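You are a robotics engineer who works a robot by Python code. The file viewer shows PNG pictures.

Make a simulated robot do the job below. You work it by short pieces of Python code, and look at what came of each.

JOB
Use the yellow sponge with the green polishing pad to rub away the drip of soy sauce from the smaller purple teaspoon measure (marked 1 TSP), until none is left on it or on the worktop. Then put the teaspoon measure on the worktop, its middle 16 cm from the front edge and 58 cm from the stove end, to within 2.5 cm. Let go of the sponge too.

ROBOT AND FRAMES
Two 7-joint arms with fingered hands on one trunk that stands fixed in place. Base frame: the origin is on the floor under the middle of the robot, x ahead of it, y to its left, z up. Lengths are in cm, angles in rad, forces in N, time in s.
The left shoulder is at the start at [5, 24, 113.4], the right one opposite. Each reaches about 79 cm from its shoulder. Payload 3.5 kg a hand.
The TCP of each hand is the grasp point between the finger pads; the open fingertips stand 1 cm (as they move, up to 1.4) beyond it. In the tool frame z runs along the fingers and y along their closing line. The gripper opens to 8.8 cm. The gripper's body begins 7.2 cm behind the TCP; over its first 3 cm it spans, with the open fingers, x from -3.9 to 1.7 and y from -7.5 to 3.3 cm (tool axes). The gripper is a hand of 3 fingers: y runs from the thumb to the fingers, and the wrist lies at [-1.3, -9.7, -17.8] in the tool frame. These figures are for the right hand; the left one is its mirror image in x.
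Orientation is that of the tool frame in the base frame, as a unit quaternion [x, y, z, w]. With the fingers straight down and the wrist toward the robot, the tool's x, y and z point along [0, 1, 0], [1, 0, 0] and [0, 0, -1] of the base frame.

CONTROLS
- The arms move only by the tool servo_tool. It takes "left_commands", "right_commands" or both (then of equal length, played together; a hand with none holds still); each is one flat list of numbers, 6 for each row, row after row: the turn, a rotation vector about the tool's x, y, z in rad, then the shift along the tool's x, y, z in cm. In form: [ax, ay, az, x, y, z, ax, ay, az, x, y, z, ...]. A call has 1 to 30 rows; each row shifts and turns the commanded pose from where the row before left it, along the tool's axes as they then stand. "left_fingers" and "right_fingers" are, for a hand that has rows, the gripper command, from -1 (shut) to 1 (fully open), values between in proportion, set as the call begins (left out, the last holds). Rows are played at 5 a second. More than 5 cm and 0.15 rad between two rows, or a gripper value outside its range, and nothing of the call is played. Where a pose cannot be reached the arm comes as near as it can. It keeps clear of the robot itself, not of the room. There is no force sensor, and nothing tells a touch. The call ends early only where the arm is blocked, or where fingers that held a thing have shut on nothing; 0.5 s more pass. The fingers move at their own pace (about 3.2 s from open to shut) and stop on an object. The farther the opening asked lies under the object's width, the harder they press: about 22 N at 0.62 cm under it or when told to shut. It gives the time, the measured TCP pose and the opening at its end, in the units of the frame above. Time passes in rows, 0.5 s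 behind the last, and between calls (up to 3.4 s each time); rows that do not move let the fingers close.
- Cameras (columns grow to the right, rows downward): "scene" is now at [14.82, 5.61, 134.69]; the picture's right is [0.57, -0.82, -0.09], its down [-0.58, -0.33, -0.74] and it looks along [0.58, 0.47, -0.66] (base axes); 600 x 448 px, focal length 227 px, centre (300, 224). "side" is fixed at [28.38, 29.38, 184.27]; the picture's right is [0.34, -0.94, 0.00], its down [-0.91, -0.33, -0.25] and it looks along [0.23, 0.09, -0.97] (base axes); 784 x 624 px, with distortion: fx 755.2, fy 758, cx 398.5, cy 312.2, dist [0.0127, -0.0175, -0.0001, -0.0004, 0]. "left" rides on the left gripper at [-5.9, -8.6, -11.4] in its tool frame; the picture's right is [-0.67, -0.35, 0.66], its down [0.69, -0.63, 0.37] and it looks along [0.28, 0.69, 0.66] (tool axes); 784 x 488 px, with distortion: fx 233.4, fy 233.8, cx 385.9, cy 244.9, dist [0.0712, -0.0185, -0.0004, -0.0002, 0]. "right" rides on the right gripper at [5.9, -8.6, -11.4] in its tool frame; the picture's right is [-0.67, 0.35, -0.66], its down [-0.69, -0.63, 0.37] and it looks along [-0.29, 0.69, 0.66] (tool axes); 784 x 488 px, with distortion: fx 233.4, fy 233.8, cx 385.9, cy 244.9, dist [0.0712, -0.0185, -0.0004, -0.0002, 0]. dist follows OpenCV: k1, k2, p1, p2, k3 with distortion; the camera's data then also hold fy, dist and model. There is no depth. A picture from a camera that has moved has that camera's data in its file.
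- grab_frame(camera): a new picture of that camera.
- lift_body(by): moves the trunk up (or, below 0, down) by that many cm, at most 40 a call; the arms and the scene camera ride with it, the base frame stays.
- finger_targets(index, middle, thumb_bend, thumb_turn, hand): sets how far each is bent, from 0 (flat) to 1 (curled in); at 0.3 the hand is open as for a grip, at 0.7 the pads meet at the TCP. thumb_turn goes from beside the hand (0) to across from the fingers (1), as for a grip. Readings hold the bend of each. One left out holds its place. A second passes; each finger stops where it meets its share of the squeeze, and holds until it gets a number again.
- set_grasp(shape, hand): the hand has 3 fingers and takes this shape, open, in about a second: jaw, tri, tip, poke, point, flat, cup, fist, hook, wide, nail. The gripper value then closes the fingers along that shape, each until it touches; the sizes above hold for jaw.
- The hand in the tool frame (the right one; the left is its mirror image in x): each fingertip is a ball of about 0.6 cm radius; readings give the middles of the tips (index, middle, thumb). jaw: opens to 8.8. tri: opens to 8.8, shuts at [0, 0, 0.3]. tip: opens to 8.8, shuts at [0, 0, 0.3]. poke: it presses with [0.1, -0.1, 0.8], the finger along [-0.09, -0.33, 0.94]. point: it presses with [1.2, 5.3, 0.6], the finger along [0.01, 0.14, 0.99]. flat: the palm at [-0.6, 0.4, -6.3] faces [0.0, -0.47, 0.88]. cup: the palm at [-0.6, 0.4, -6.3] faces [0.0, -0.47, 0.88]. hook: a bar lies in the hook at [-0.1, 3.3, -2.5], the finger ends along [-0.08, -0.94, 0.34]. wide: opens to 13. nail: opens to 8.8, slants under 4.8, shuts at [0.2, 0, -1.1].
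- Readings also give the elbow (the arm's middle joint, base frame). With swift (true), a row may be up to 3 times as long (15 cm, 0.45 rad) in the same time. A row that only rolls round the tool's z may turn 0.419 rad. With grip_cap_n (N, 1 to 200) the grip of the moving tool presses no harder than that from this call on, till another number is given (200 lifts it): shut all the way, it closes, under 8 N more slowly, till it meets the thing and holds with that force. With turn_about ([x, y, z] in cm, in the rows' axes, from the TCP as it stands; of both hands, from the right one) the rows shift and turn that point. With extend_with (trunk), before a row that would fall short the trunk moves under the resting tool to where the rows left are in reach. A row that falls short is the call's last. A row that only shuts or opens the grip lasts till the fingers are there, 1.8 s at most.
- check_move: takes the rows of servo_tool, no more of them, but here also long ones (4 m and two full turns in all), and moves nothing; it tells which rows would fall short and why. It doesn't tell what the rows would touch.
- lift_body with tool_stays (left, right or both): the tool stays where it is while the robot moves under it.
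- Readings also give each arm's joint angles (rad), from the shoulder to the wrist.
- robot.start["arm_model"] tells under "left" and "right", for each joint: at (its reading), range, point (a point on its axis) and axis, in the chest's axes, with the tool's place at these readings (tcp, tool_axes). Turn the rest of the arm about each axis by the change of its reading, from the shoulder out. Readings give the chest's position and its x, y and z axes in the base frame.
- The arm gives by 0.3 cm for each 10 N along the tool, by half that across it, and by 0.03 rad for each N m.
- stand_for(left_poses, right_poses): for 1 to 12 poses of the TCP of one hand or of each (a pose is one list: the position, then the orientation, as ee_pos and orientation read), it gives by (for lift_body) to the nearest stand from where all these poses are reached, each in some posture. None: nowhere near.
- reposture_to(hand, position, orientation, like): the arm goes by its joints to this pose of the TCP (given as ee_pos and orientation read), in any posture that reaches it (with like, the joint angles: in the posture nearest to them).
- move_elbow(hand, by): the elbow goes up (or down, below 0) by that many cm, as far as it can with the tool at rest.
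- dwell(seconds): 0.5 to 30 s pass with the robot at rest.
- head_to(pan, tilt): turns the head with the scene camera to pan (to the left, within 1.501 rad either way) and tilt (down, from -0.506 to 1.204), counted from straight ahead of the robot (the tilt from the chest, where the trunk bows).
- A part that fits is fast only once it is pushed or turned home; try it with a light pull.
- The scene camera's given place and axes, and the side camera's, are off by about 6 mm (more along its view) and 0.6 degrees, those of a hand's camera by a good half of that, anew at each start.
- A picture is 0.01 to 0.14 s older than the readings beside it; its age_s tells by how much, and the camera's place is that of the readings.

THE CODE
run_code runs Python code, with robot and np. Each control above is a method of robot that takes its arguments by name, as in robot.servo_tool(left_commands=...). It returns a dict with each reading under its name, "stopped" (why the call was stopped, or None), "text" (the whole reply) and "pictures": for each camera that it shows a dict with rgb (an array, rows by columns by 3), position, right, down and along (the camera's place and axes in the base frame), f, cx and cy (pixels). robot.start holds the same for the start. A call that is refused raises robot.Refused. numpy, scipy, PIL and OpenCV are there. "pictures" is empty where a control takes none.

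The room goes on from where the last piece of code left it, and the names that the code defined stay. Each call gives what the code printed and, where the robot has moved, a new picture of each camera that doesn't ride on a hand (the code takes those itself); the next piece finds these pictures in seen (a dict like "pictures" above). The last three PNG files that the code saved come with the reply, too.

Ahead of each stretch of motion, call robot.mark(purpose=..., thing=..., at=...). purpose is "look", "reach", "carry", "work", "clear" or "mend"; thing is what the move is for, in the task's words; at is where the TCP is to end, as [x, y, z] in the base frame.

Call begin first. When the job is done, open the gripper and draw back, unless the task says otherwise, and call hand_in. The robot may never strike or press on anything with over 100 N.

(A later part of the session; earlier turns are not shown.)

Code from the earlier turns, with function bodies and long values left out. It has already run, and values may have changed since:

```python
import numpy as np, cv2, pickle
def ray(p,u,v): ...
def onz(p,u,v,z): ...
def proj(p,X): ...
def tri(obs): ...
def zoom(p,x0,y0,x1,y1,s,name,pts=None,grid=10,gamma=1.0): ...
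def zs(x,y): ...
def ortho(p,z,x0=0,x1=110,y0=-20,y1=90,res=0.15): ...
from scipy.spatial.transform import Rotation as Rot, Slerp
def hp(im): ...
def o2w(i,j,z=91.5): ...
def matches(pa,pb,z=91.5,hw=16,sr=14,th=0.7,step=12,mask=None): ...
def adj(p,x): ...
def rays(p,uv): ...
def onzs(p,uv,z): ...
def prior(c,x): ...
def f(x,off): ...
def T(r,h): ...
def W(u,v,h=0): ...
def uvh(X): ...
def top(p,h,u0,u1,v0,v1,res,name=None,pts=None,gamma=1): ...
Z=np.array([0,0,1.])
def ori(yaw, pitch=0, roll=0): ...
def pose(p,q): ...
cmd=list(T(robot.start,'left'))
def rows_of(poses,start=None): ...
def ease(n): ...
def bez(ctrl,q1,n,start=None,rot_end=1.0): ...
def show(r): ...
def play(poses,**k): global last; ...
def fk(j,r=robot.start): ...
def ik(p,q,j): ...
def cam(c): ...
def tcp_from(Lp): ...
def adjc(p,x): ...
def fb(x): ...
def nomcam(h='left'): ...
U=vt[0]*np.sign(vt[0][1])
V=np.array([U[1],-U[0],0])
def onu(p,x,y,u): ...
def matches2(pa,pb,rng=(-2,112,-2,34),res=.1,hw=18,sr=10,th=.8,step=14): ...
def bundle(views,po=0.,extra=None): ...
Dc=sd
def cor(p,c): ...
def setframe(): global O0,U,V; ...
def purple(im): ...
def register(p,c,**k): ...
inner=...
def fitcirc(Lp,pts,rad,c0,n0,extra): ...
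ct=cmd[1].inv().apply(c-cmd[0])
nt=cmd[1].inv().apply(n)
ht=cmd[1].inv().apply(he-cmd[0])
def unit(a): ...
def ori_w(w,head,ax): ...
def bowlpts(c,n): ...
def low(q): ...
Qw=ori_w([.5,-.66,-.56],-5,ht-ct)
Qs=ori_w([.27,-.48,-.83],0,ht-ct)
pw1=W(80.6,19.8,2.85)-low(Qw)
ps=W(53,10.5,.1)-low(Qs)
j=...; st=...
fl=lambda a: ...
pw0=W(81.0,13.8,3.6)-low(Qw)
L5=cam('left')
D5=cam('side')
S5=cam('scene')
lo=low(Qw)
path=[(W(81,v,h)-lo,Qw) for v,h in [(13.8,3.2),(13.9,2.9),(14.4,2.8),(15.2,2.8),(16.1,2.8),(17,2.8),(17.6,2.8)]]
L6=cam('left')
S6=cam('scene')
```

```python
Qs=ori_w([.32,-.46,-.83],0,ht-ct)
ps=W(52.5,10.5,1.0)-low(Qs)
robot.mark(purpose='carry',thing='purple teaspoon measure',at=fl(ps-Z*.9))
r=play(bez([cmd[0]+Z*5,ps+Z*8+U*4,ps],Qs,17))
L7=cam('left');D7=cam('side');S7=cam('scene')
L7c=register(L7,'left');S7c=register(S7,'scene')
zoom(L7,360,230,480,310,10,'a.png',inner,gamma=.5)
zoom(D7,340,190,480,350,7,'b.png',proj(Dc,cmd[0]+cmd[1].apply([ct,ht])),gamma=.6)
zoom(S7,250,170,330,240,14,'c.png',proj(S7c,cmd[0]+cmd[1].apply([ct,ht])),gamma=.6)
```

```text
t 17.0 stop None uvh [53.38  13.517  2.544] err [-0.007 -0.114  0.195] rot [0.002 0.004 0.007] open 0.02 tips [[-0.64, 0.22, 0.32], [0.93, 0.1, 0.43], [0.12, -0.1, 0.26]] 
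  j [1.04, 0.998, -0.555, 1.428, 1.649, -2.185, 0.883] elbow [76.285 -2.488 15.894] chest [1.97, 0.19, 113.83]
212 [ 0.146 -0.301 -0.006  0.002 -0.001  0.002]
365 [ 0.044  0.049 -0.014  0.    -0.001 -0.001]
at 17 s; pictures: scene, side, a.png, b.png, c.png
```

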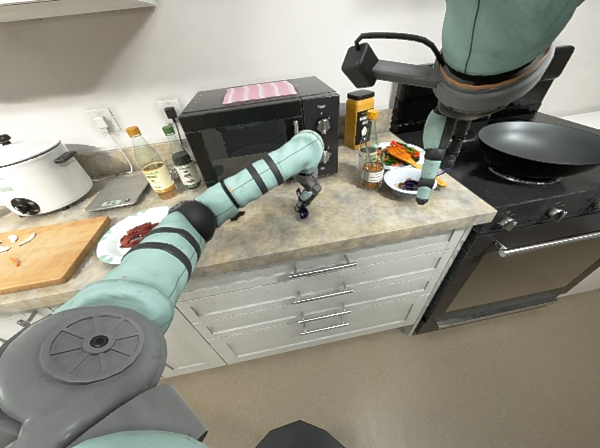

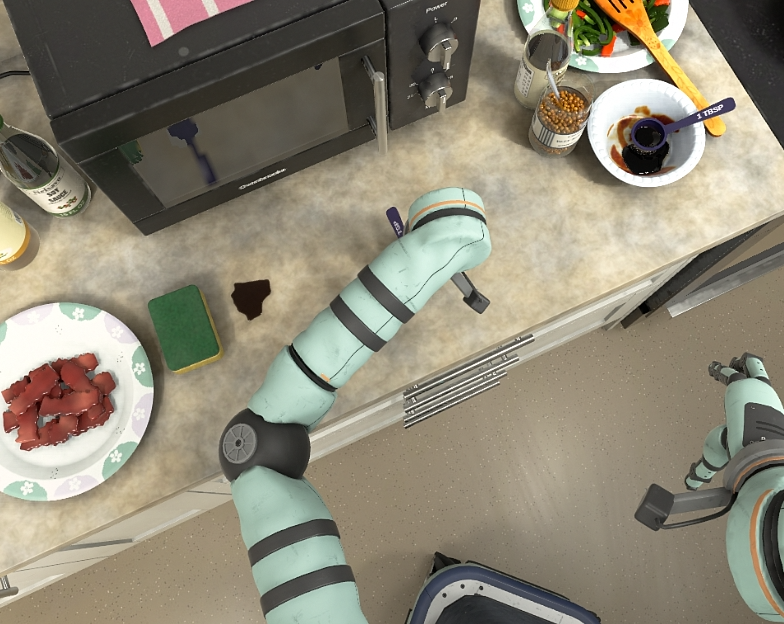

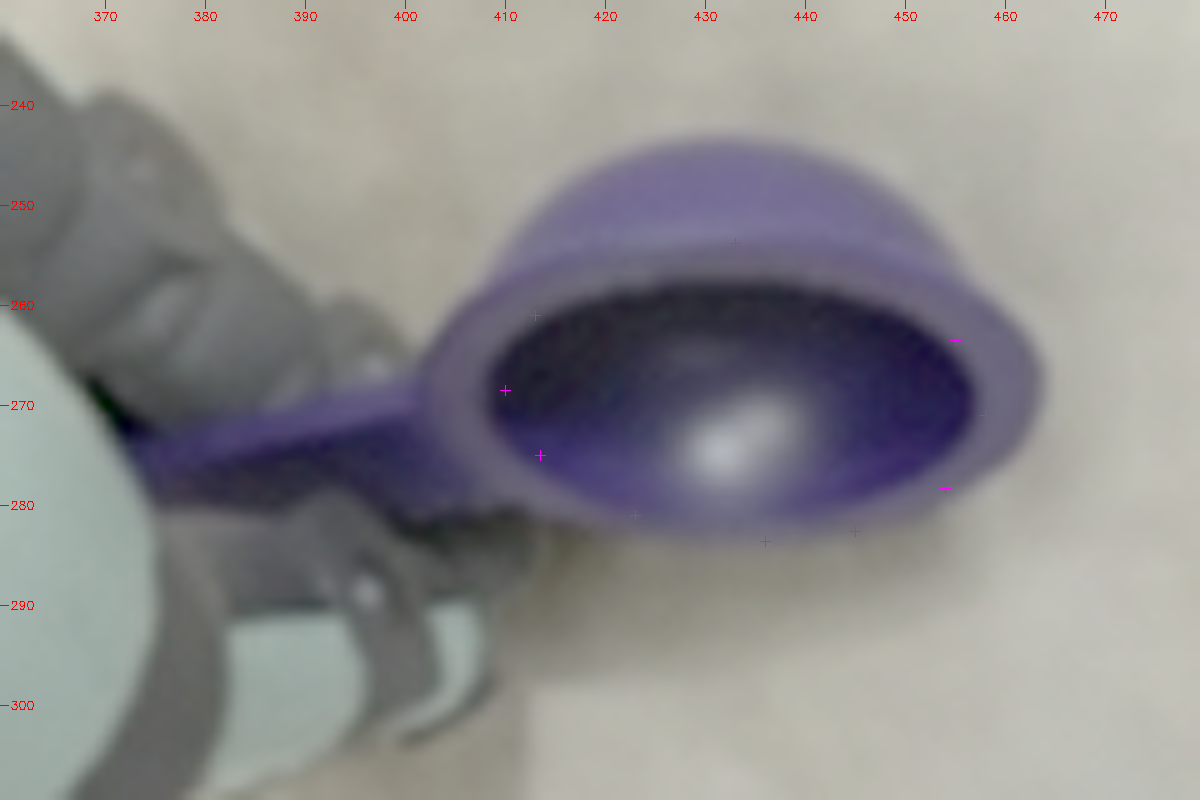

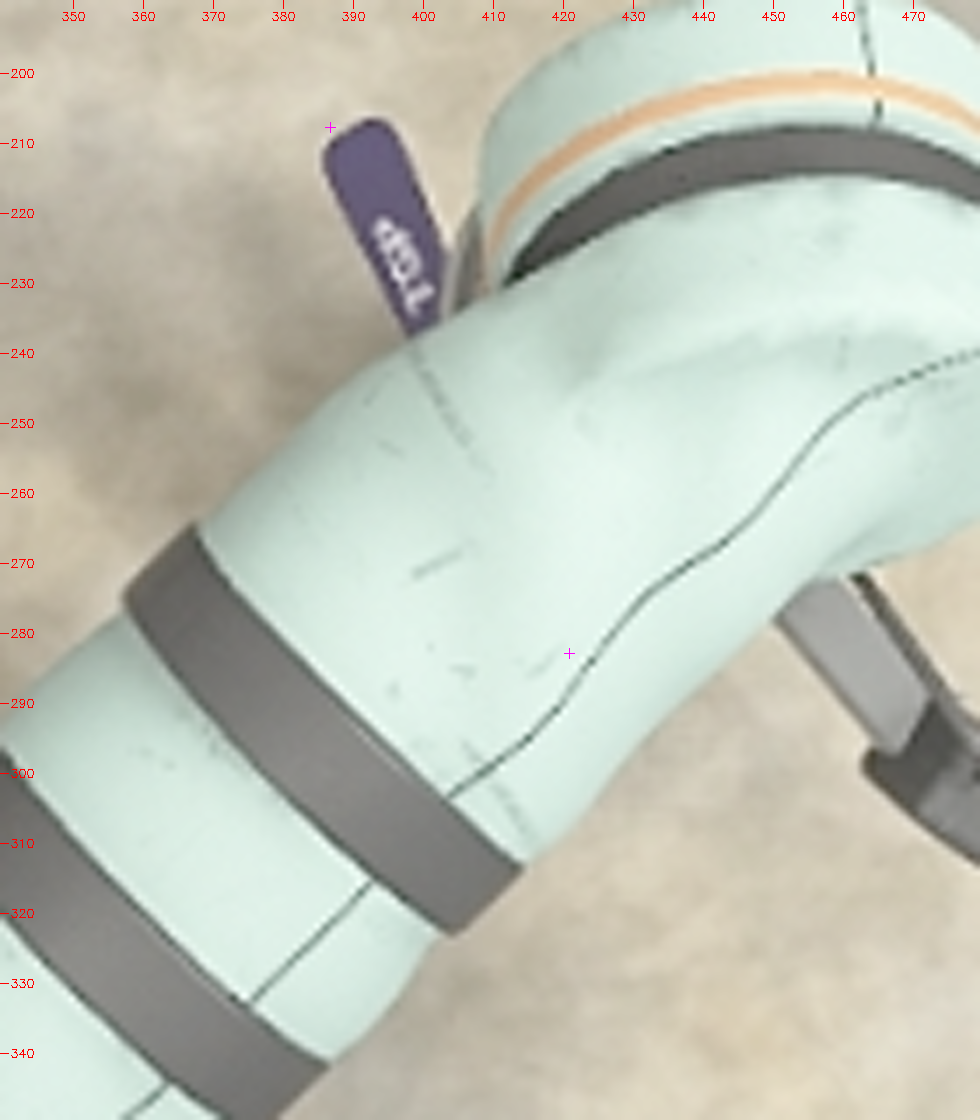

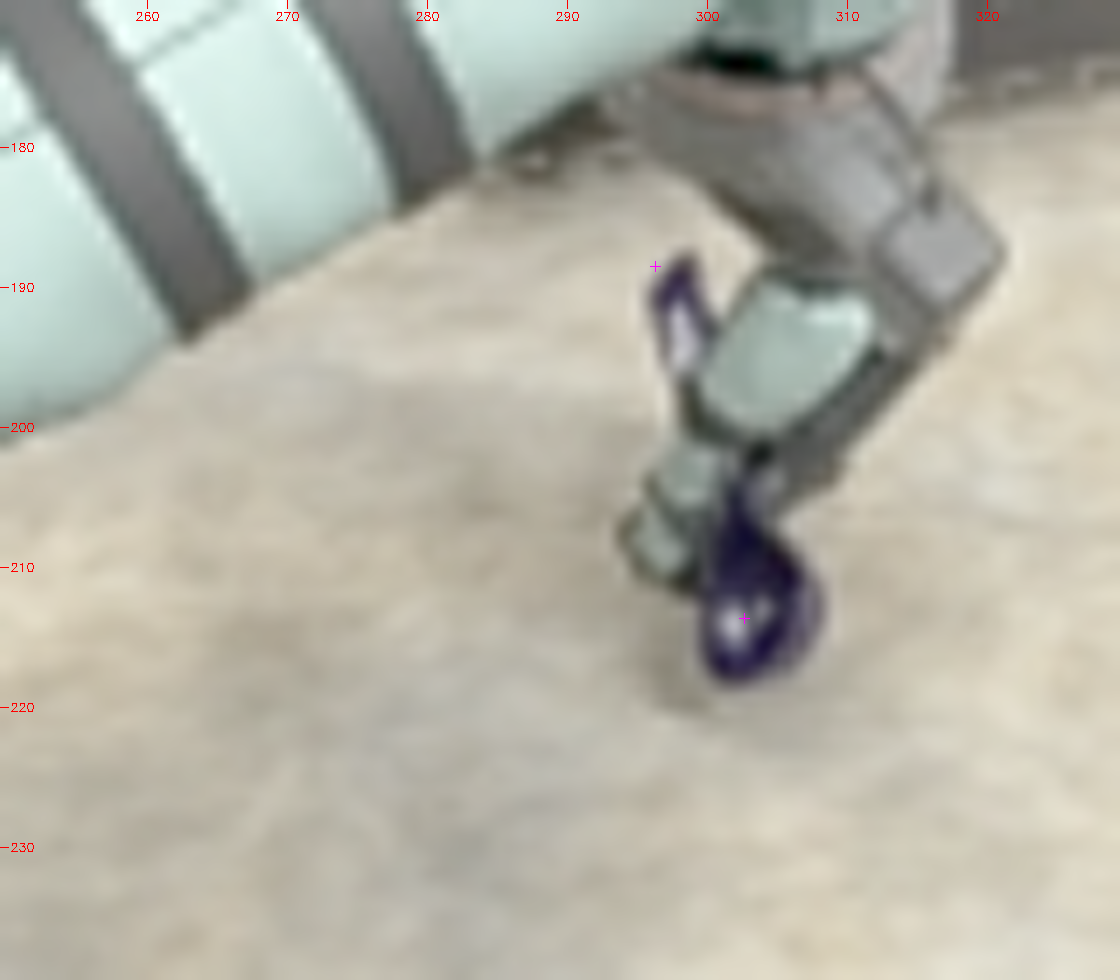

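```python
a=uvh(cmd[0]);pd=W(a[0],a[1],1.38)
r=play(bez([pd],Qs,4))
Q=ori(-90,0,0)
robot.mark(purpose='clear',thing='purple teaspoon measure',at=fl(W(54,a[1],5.5)))
Qm=ori(-80,0,6)
sl=Slerp([0,1],Rot.concatenate([Qs,Qm]));print((Qs.inv()*Qm).magnitude())
path=[(W(a[0]+du,a[1],h),sl(t)) for du,h,t in [(0,1.48,.05),(-.1,1.58,.18),(-.3,1.66,.36),(-.55,1.72,.55),(-.8,1.75,.73),(-1,1.8,.88),(-1.1,2.1,.97),(-1.1,3,1),(-.7,4.4,1),(.5,5.5,1)]]
r=play(path,left_fingers=0.1)
L8=cam('left');D8=cam('side')
zoom(L8,300,150,560,400,4,'a.png',gamma=.6,grid=20)
top(cor(D8,'side'),2.9,66,92,8,28,.025,'b.png')
```

```text
t 18.1 stop None uvh [53.33  13.481  1.514] err [-0.056 -0.149  0.134] rot [0.002 0.004 0.007] open 0.02 tips [[-0.58, 0.17, 0.4], [0.93, 0.1, 0.43], [0.17, -0.18, 0.23]] 
  j [1.025, 0.991, -0.555, 1.422, 1.621, -2.157, 0.866] elbow [76.229 -2.375 15.224] chest [1.94, 0.18, 113.83]
0.7126774292091682
t 20.6 stop None uvh [53.676 13.262  5.614] err [-0.21  -0.369  0.114] rot [ 0.002  0.    -0.   ] open 4.85 tips [[-0.44, 3.01, 0.4], [0.79, 3.01, 0.29], [-0.01, -3.14, 0.21]] 
  j [0.667, 1.093, -0.061, 1.602, 1.772, -1.634, 0.124] elbow [84.889 -4.552 12.644] chest [1.93, 0.22, 113.79]
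at 21 s; pictures: scene, side, a.png, b.png
```

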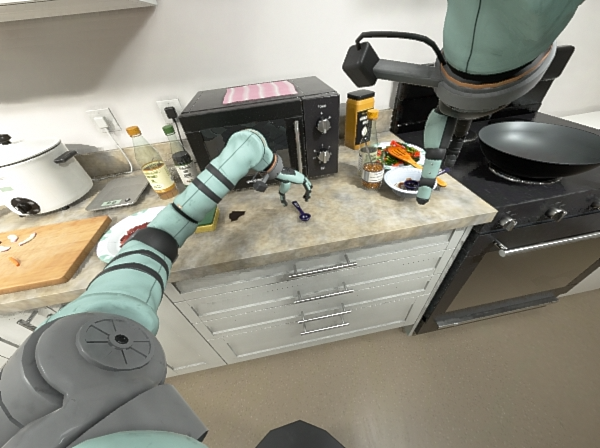

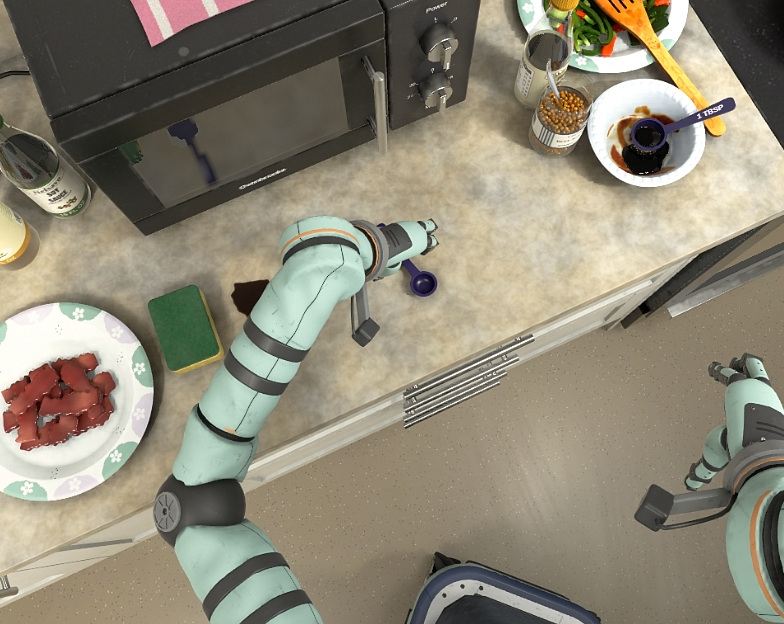

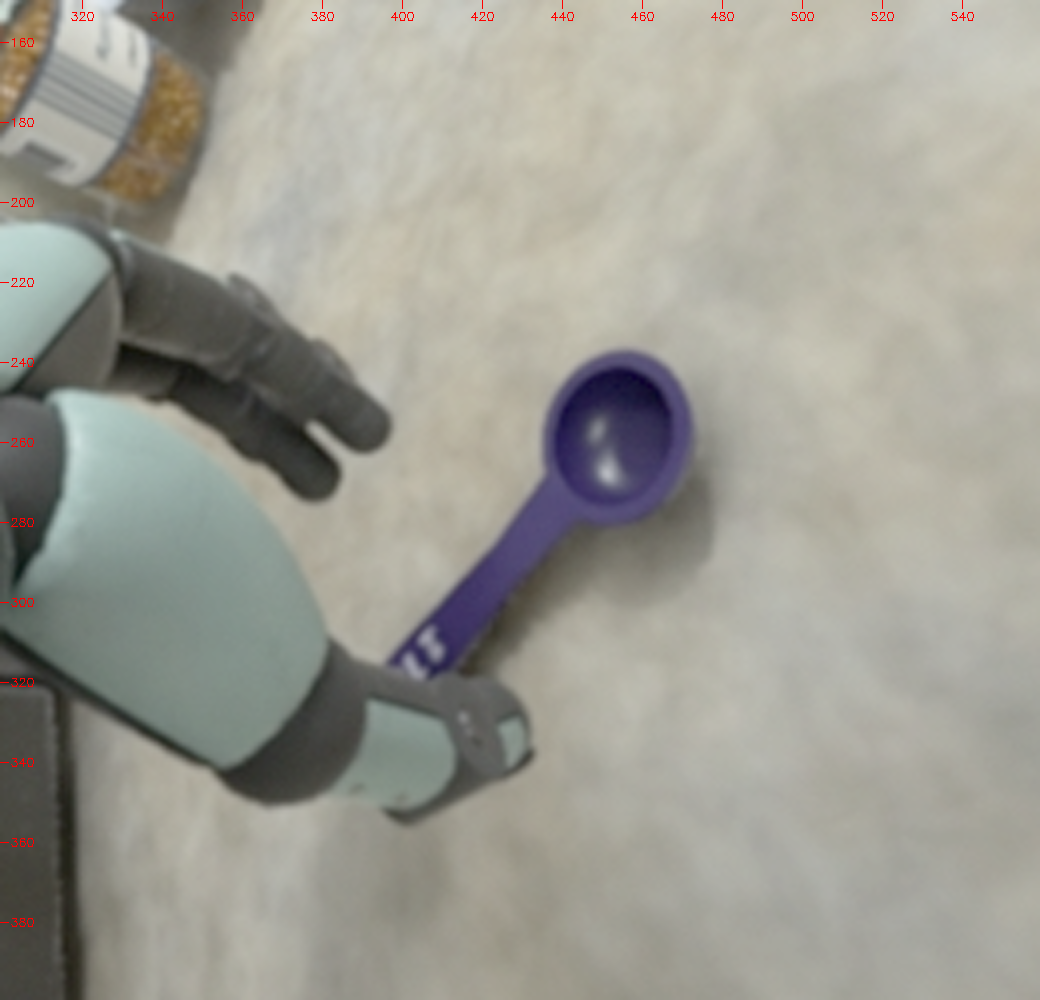

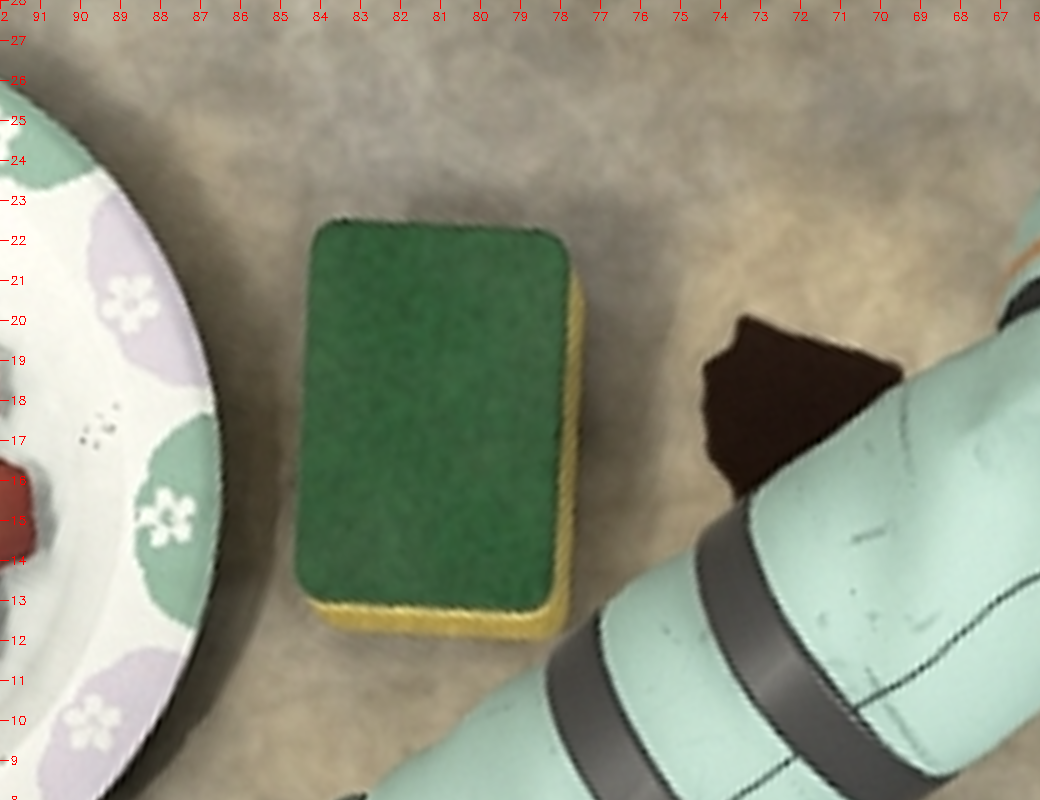

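```python
Qg=ori(-93,0,0)
robot.mark(purpose='reach',thing='yellow sponge',at=fl(W(80.45,17.7,1.85)))
r=play(bez([W(62,15,9),W(78,17.7,9),W(80.45,17.7,4.6)],Qg,13),left_fingers=1,grip_cap_n=200)
L9=cam('left');D9=cam('side');S9=cam('scene')
p,q=T(last,'left');tips=p+q.apply(last['left_fingertips']);print(uvh(tips))
L9c=cor(L9,'left')
zoom(L9,300,180,560,440,4,'a.png',proj(L9c,np.vstack([tips,tips-Z*1.5,tips-Z*2.8])),gamma=.7,grid=20)
zoom(S9,160,160,255,240,12,'c.png',proj(cor(S9,'scene'),np.vstack([tips,tips-Z*1.5,tips-Z*2.8])),gamma=.7)
top(cor(D9,'side'),.7,45,78,5,28,.025,'b.png')
```

```text
t 23.4 stop None uvh [80.408 17.457  4.624] err [-0.042 -0.243  0.024] rot [-0.003  0.001  0.   ] open 8.58 tips [[-0.46, 4.9, 0.19], [0.91, 5.03, 0.38], [0.03, -4.98, 0.1]] 
  j [0.216, 1.309, 0.417, 1.115, 2.424, -2.046, -0.539] elbow [95.146 -8.696 15.844] chest [1.87, 0.17, 113.8]
[[75.539 16.74   4.446]
 [75.336 18.101  4.258]
 [85.379 17.749  4.511]]
at 23 s; pictures: scene, side, a.png, c.png, b.png
```

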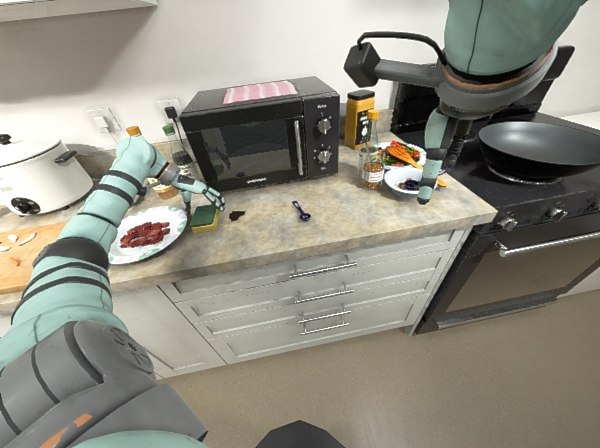

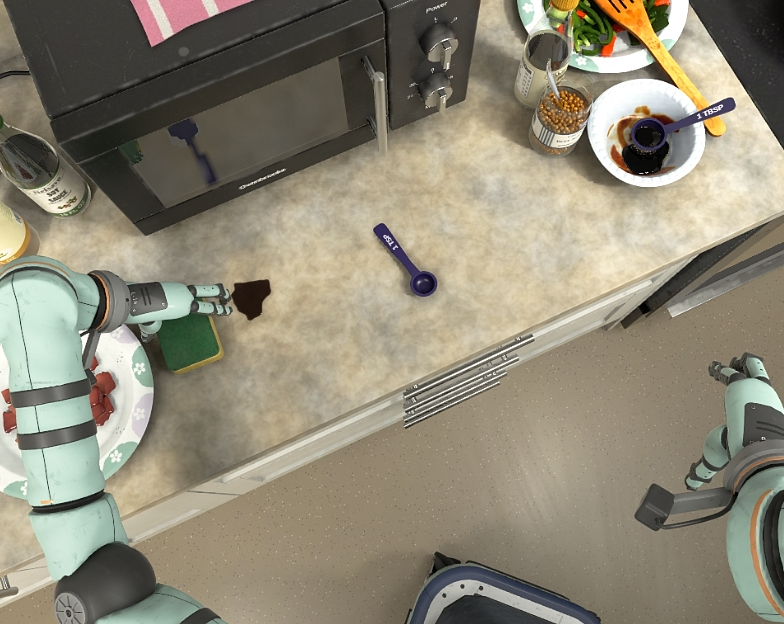

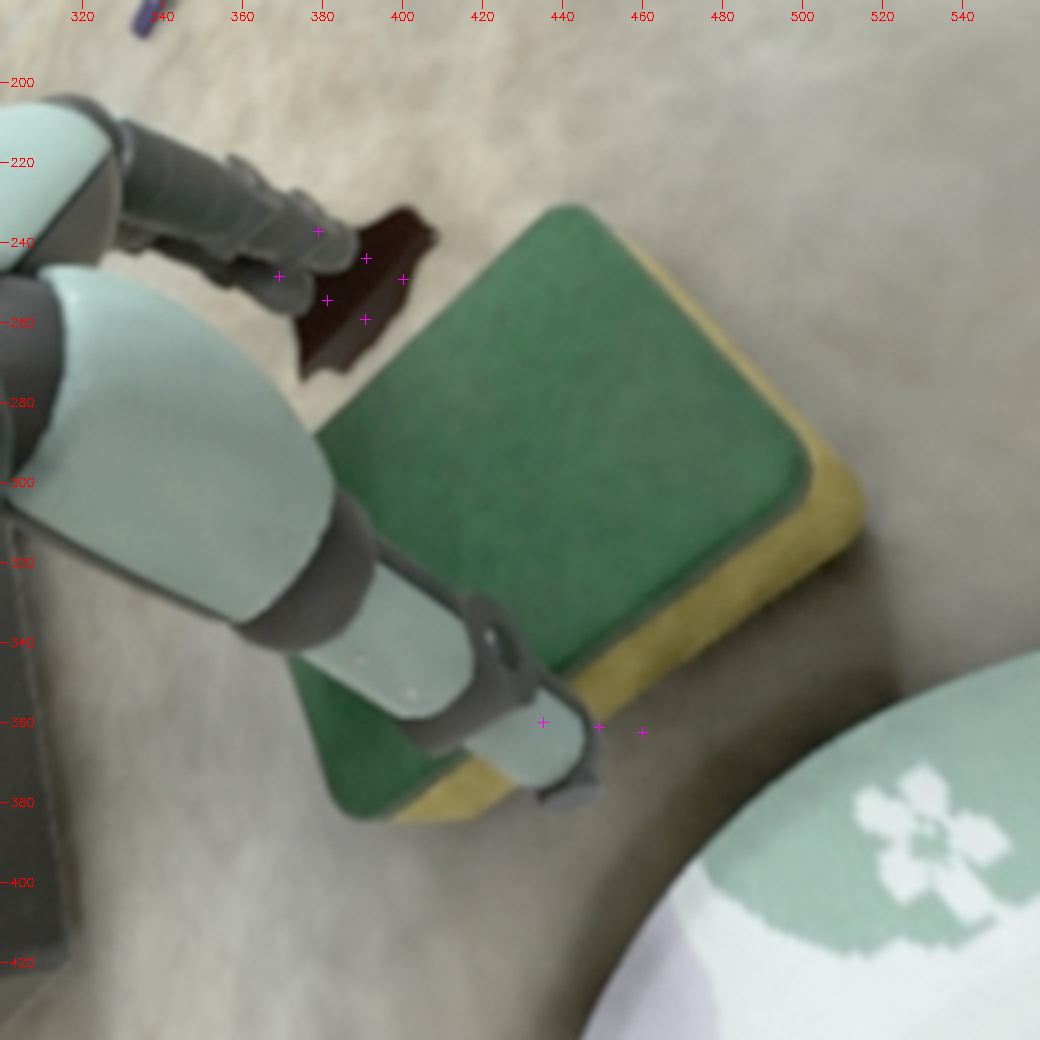

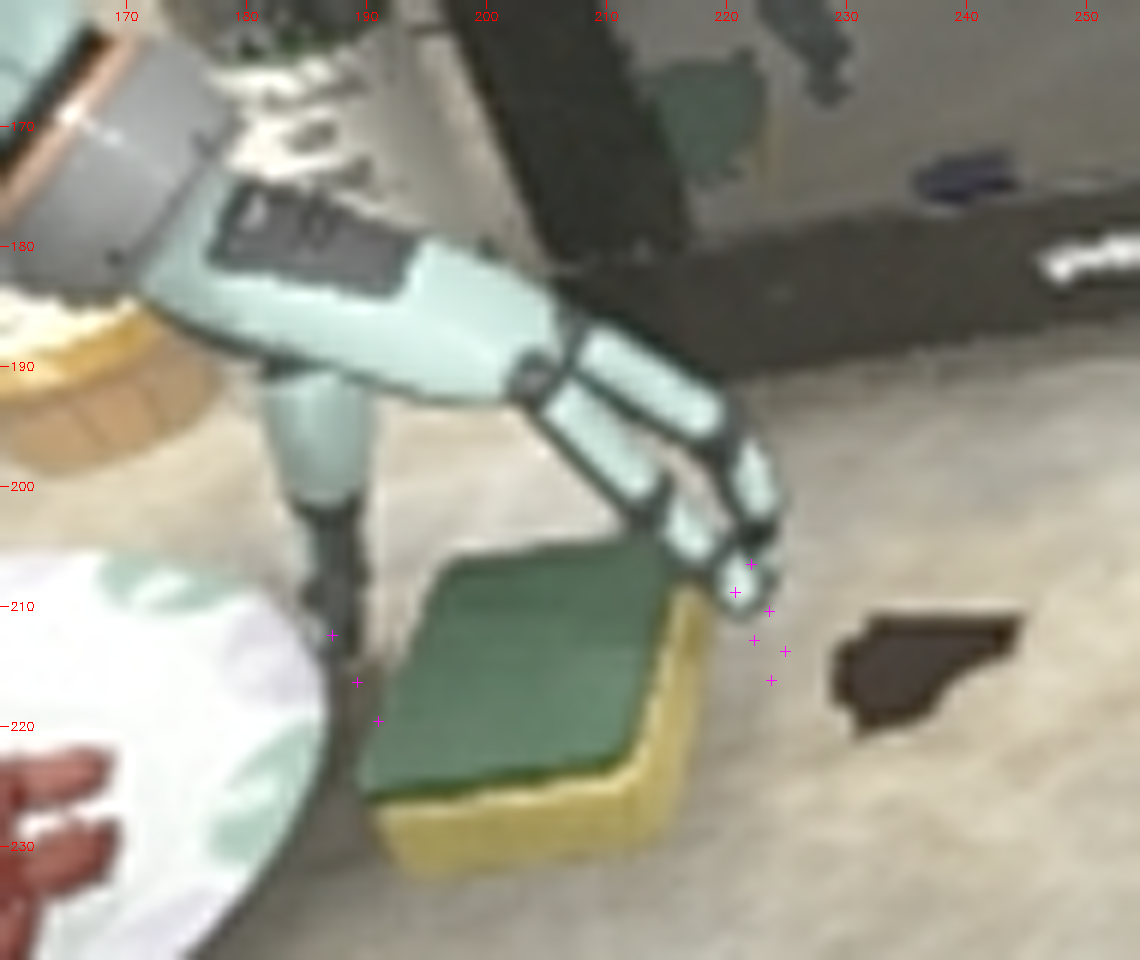

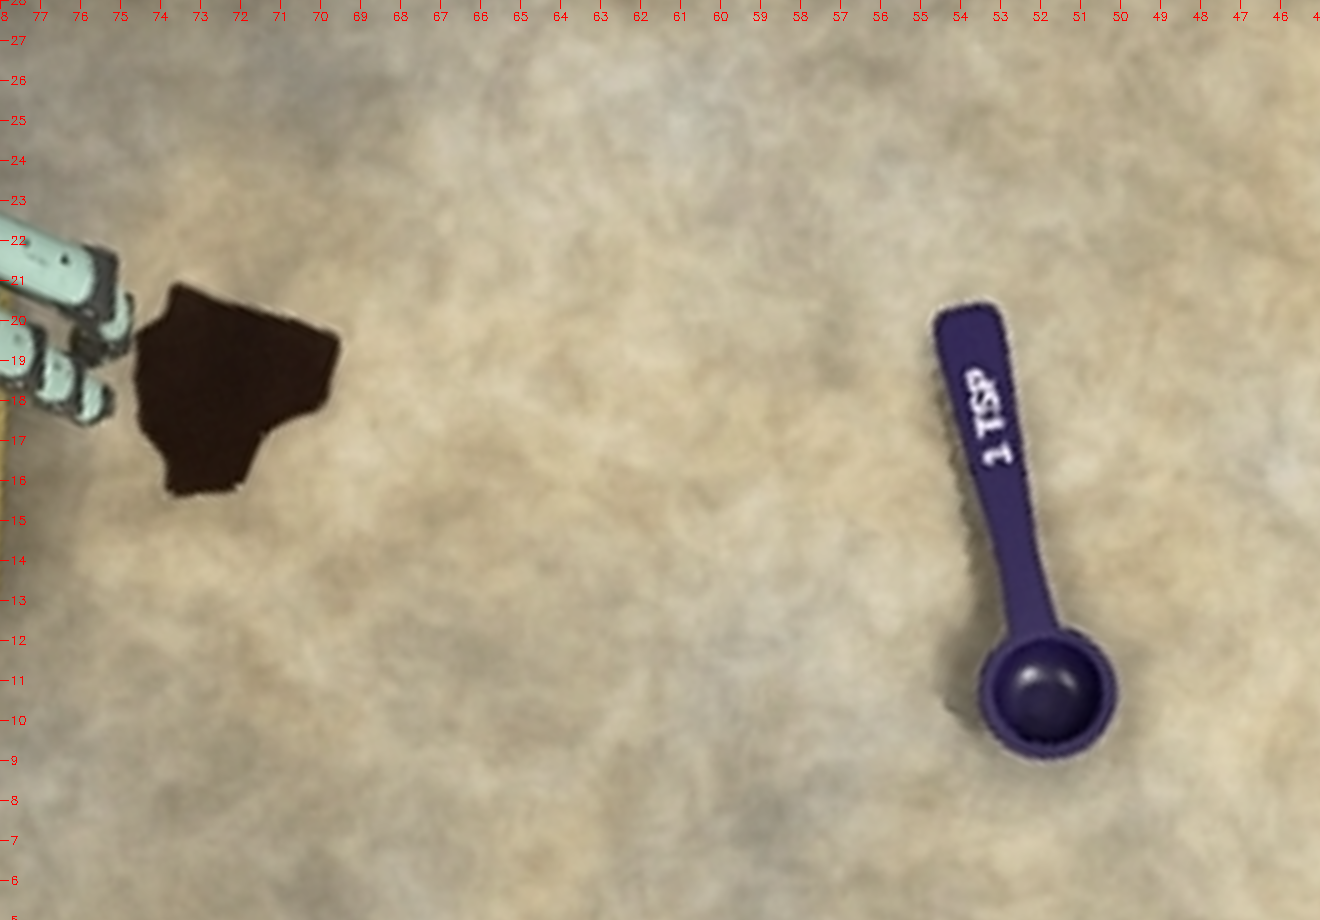

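```python
g=W(80.5,17.7,1.75)
r=play(bez([g],Qg,5))
r=play([(g,Qg)]*2,left_fingers=-1)
L10=cam('left');D10=cam('side');S10=cam('scene')
zoom(L10,300,180,560,440,4,'a.png',gamma=.7,grid=20)
zoom(S10,160,160,255,240,12,'c.png',gamma=.7)
```

```text
t 24.9 stop None uvh [80.429 17.45   1.894] err [-0.071 -0.25   0.144] rot [-0.001  0.002  0.   ] open 8.59 tips [[-0.46, 4.9, 0.19], [0.91, 5.03, 0.38], [0.01, -5.1, 0.1]] 
  j [0.218, 1.243, 0.431, 1.11, 2.353, -2.035, -0.576] elbow [94.637 -8.78  14.244] chest [1.87, 0.15, 113.75]
t 29.2 stop None uvh [80.415 17.464  1.874] err [-0.085 -0.236  0.124] rot [-0.001  0.002  0.   ] open 1.42 tips [[-0.42, 0.5, 0.33], [0.82, 0.66, 0.33], [-0.06, -2.18, 0.22]] 
  j [0.218, 1.243, 0.433, 1.112, 2.353, -2.033, -0.578] elbow [94.637 -8.78  14.244] chest [1.89, 0.16, 113.75]
at 29 s; pictures: scene, side, a.png, c.png
```

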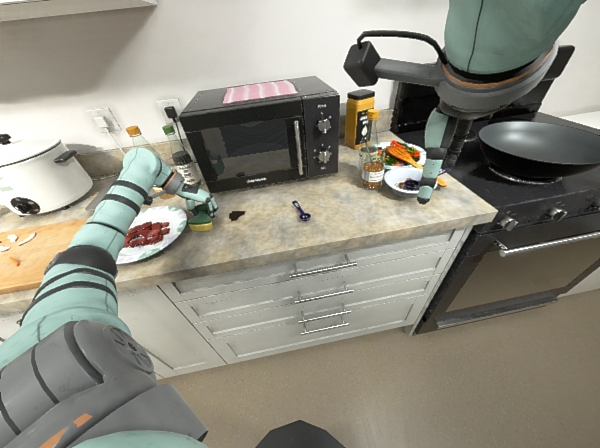

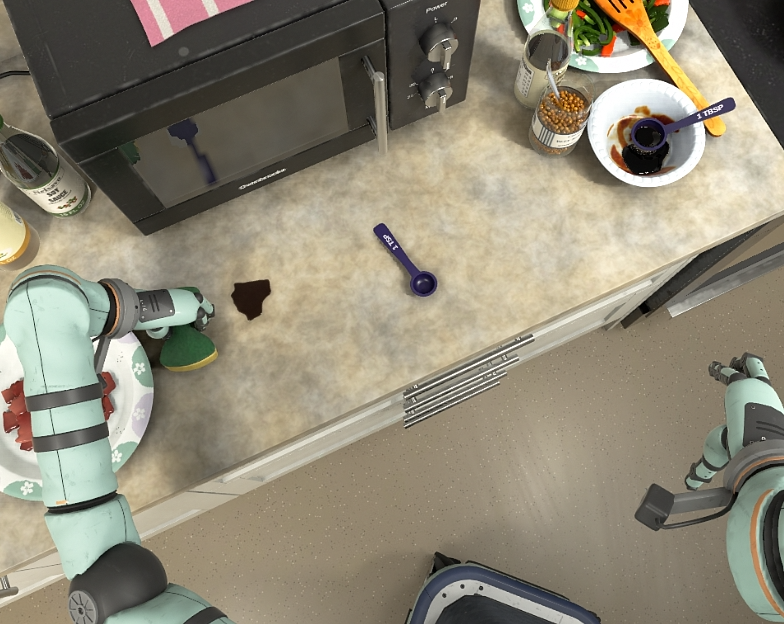

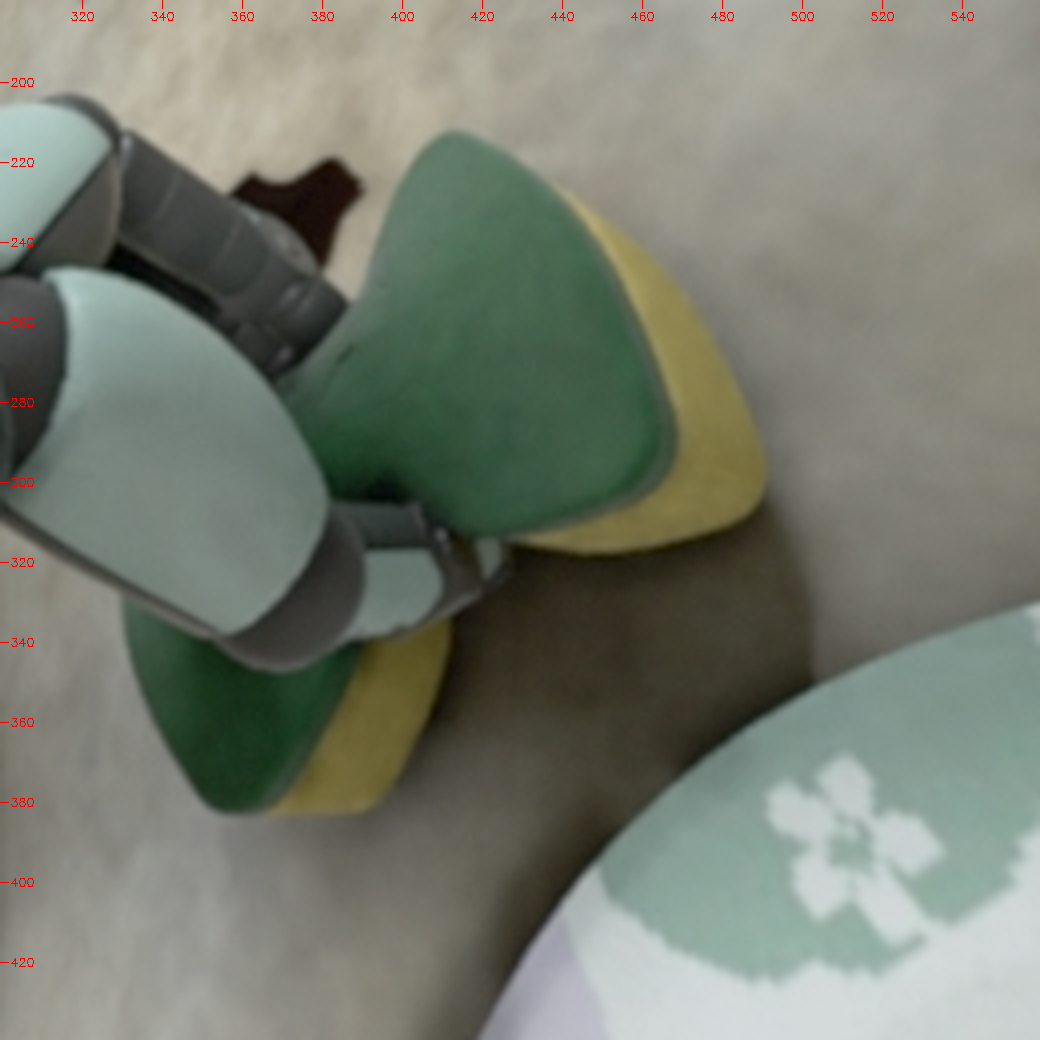

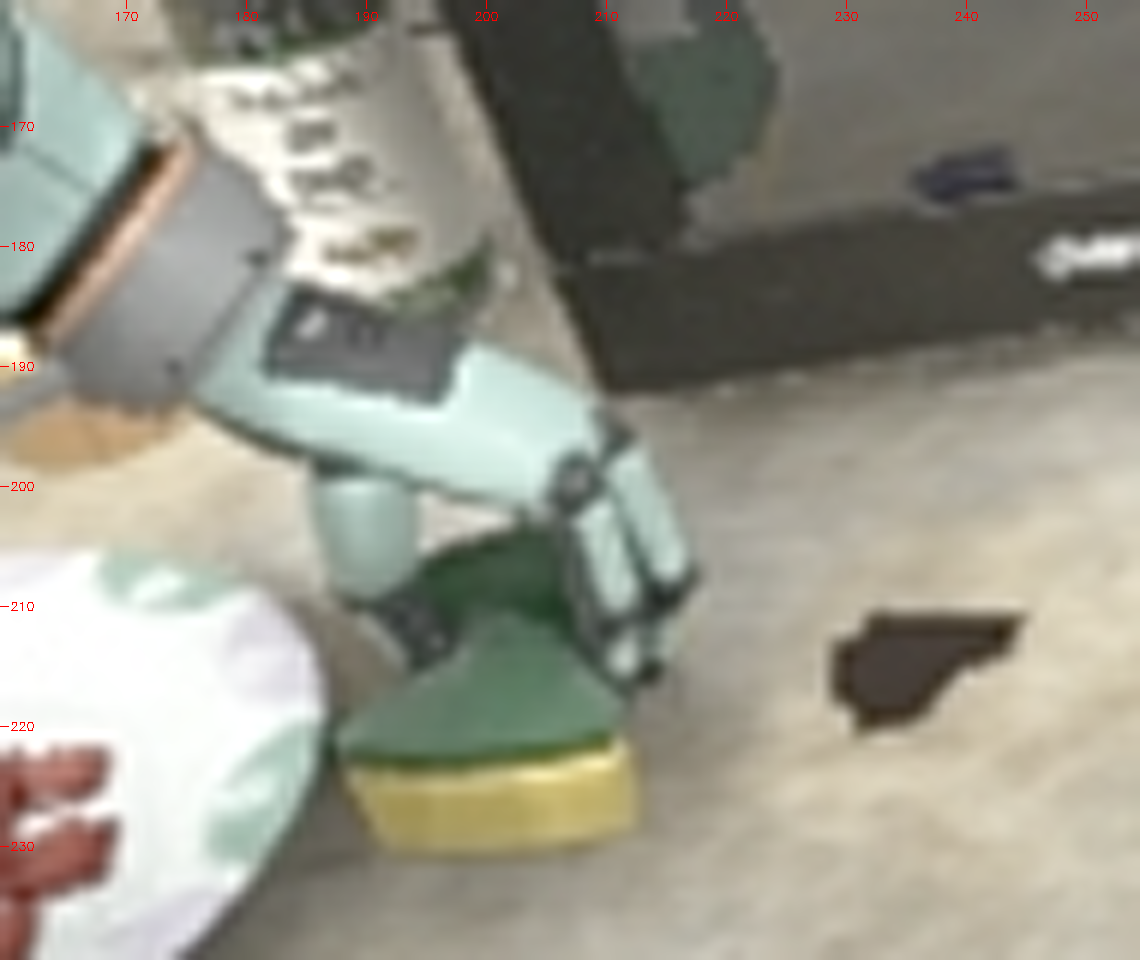

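```python
t=W(71.6,18.3,2.9)
robot.mark(purpose='carry',thing='yellow sponge',at=fl(t))
r=play(bez([W(80.2,17.7,4),W(73,18.3,4.2),t],Qg,9),left_fingers=-0.15)
L11=cam('left');D11=cam('side');S11=cam('scene')
L11c=register(L11,'left');S11c=register(S11,'scene')
zoom(L11,300,180,560,440,4,'a.png',gamma=.7,grid=20)
zoom(S11,190,160,285,240,12,'c.png',gamma=.7)
zoom(D11,190,230,310,360,8,'b.png',gamma=.7)
```

```text
t 31.9 stop None uvh [71.64  18.057  2.974] err [ 0.04  -0.243  0.074] rot [-0.001  0.002  0.   ] open 3.4 tips [[-0.53, 2.43, 0.22], [0.94, 2.52, 0.41], [0.07, -2.36, 0.33]] 
  j [0.431, 1.208, 0.239, 1.183, 2.253, -1.937, -0.45] elbow [90.856 -6.366 13.664] chest [1.92, 0.14, 113.75]
257 [-0.102  0.035 -0.013  0.001 -0.001 -0.001]
462 [ 0.061  0.036  0.008  0.    -0.001 -0.001]
at 32 s; pictures: scene, side, a.png, c.png, b.png
```

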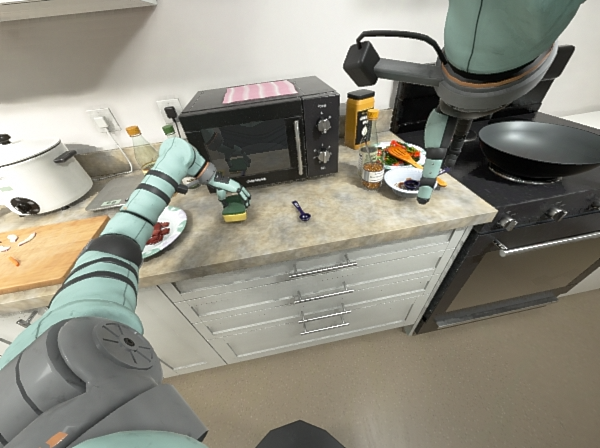

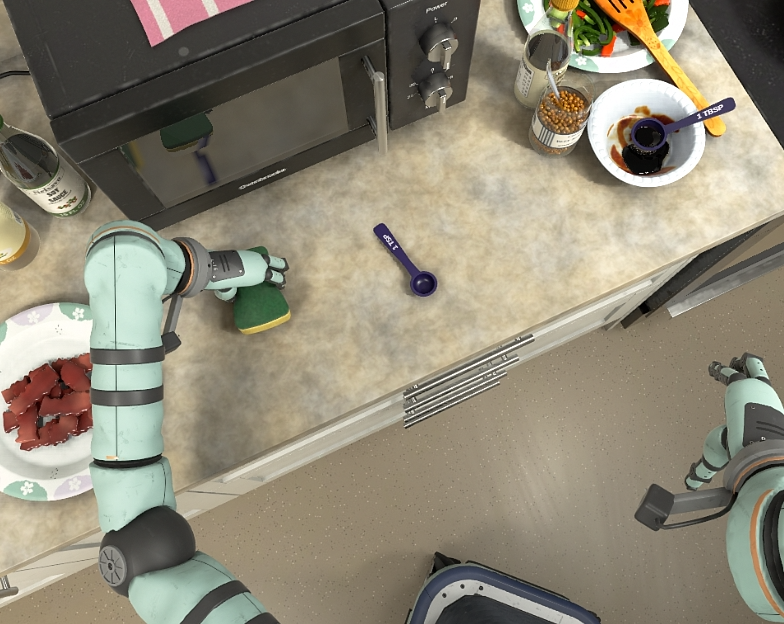

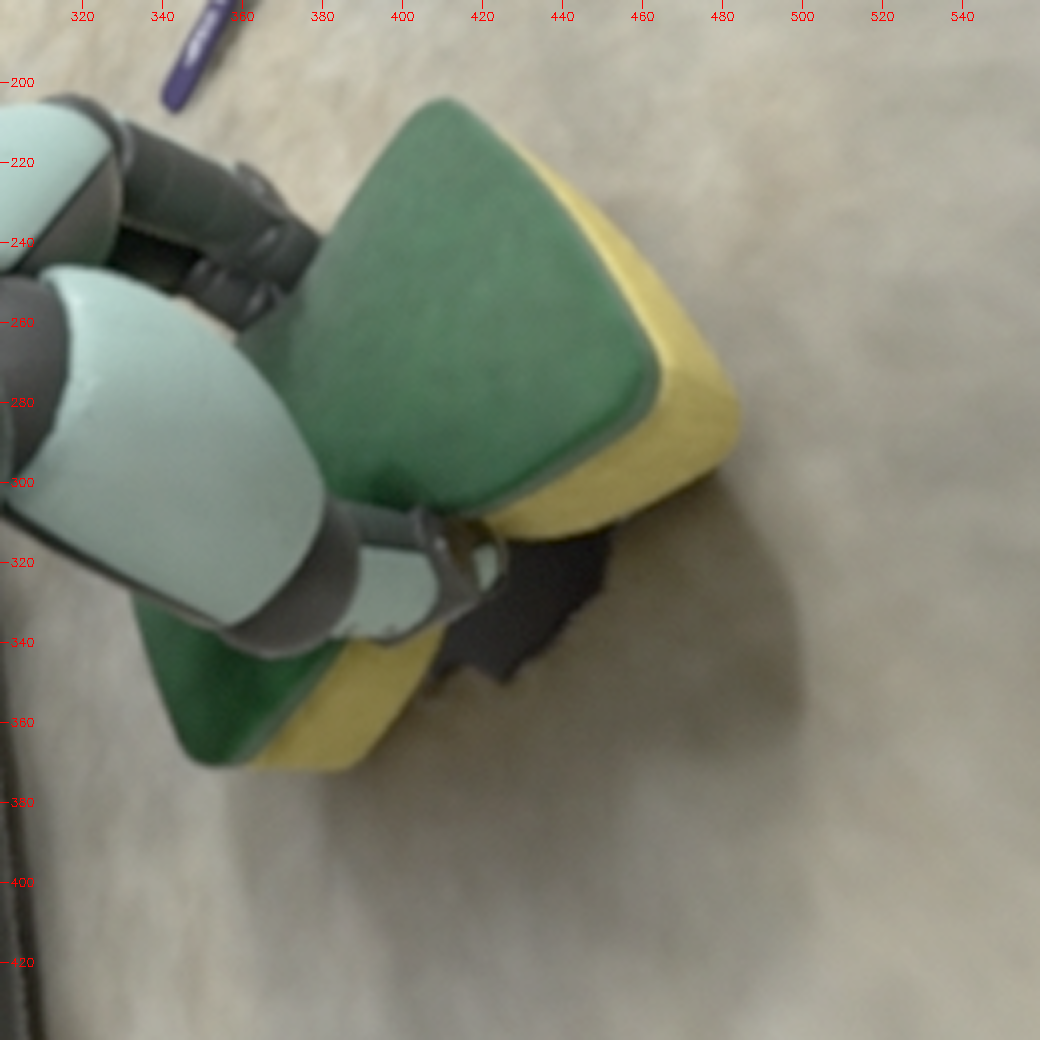

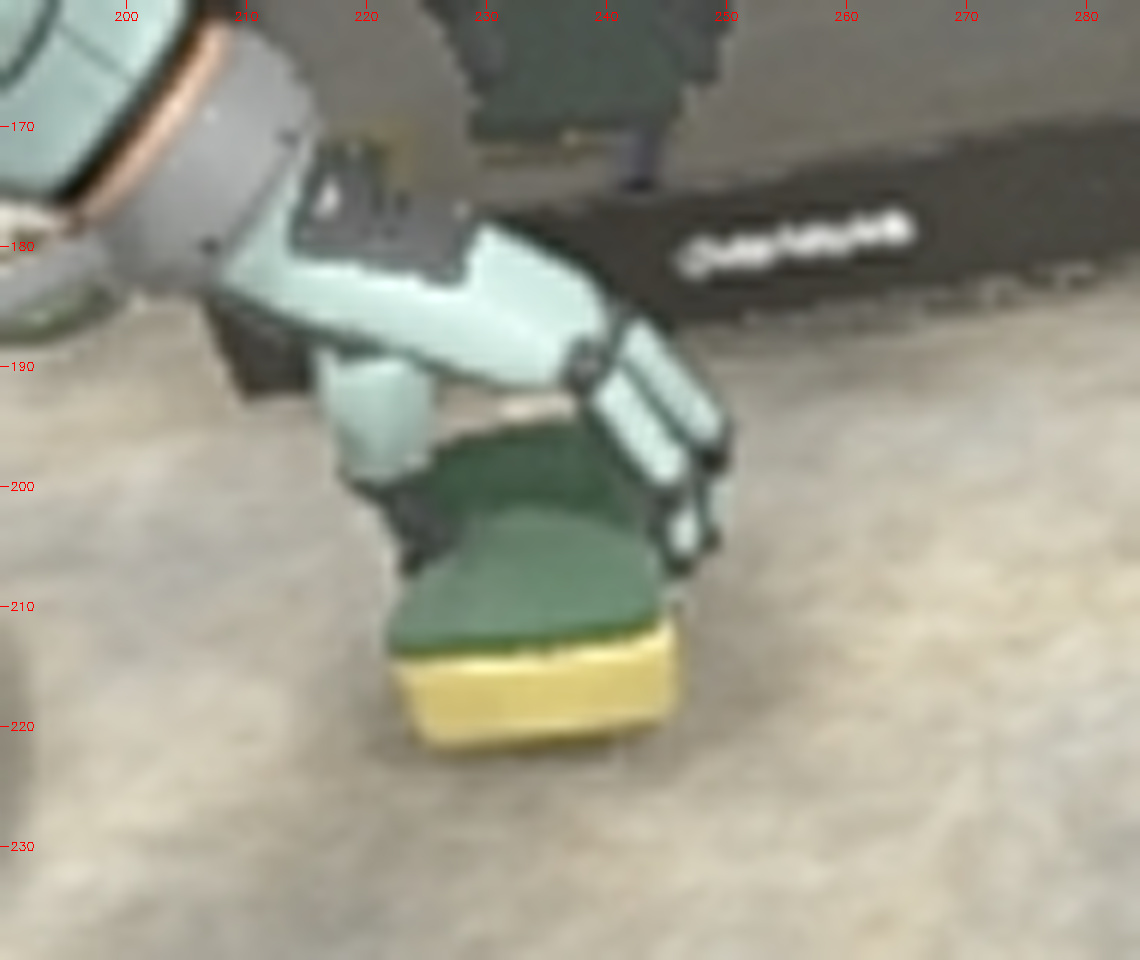

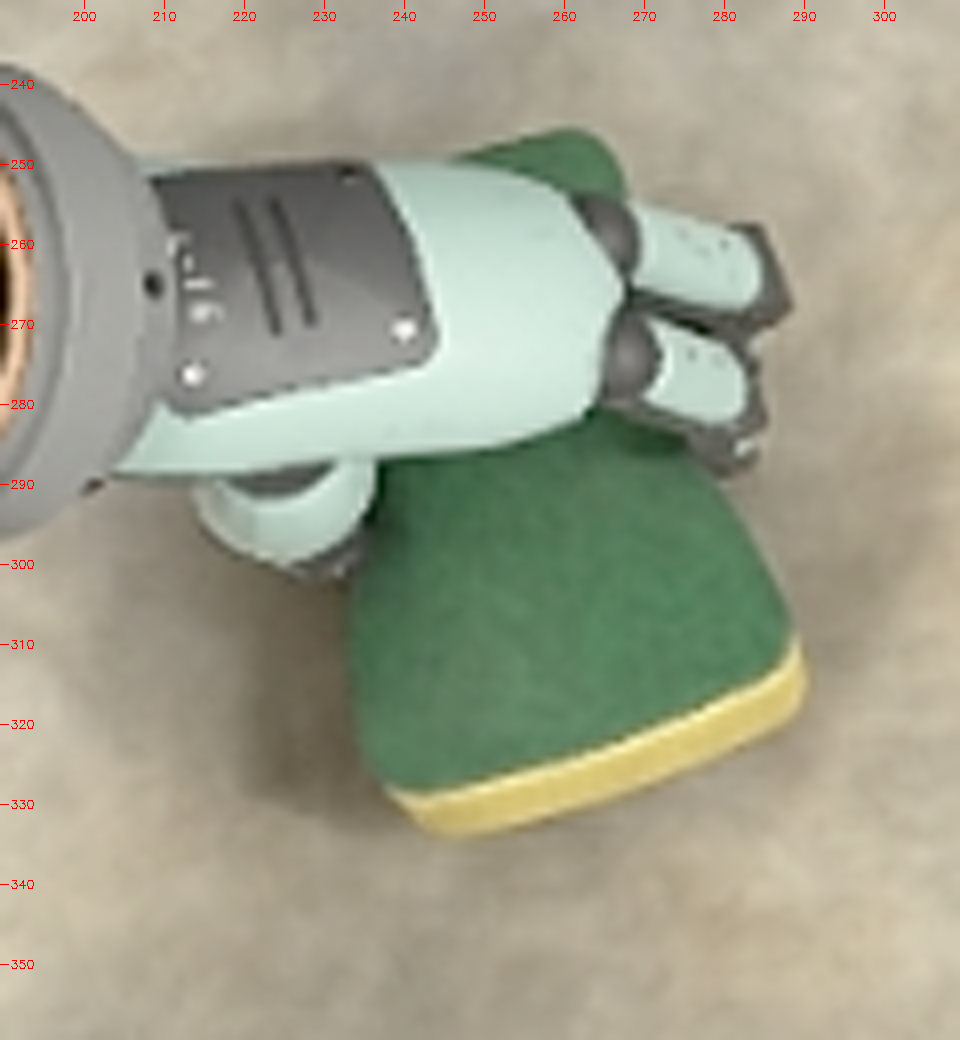

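```python
for nm,o in [('nl bottom',[(L11c,483,288),(Dc,244.5,333.5),(S11c,225.3,221.5)]),('nr bottom',[(Dc,290,317),(S11c,245.5,219)]),('nl top',[(L11c,464,276),(Dc,239,328.3),(S11c,222.3,214)]),('nr top',[(L11c,410,204),(Dc,288.5,310),(S11c,244.7,211.3)])]:
    t=tri(o);print(nm,uvh(t[0]),t[1])
u_=uvh(tri([(L11c,483,288),(Dc,244.5,333.5)])[0])
def onv(p,x,y,v):
    o,d=ray(p,x,y);return uvh(o+d*(v-uvh(o)[1])/(d@V))
print('far left bottom',onv(L11c,385,371.5,u_[1]+9.0),'top',onv(L11c,349,370,u_[1]+9.0))
```

```text
nl bottom [74.82  14.095  1.554] [0.09, 0.06, 0.05]
nr bottom [68.915 13.569  1.564] [0.03, 0.03]
nl top [74.912 14.13   4.294] [0.04, 0.03, 0.05]
nr top [68.547 13.612  4.324] [0.04, 0.07, 0.06]
far left bottom [74.146 23.109  0.702] top [74.085 23.109  3.969]
at 32 s; pictures: none, as the robot has not moved
```

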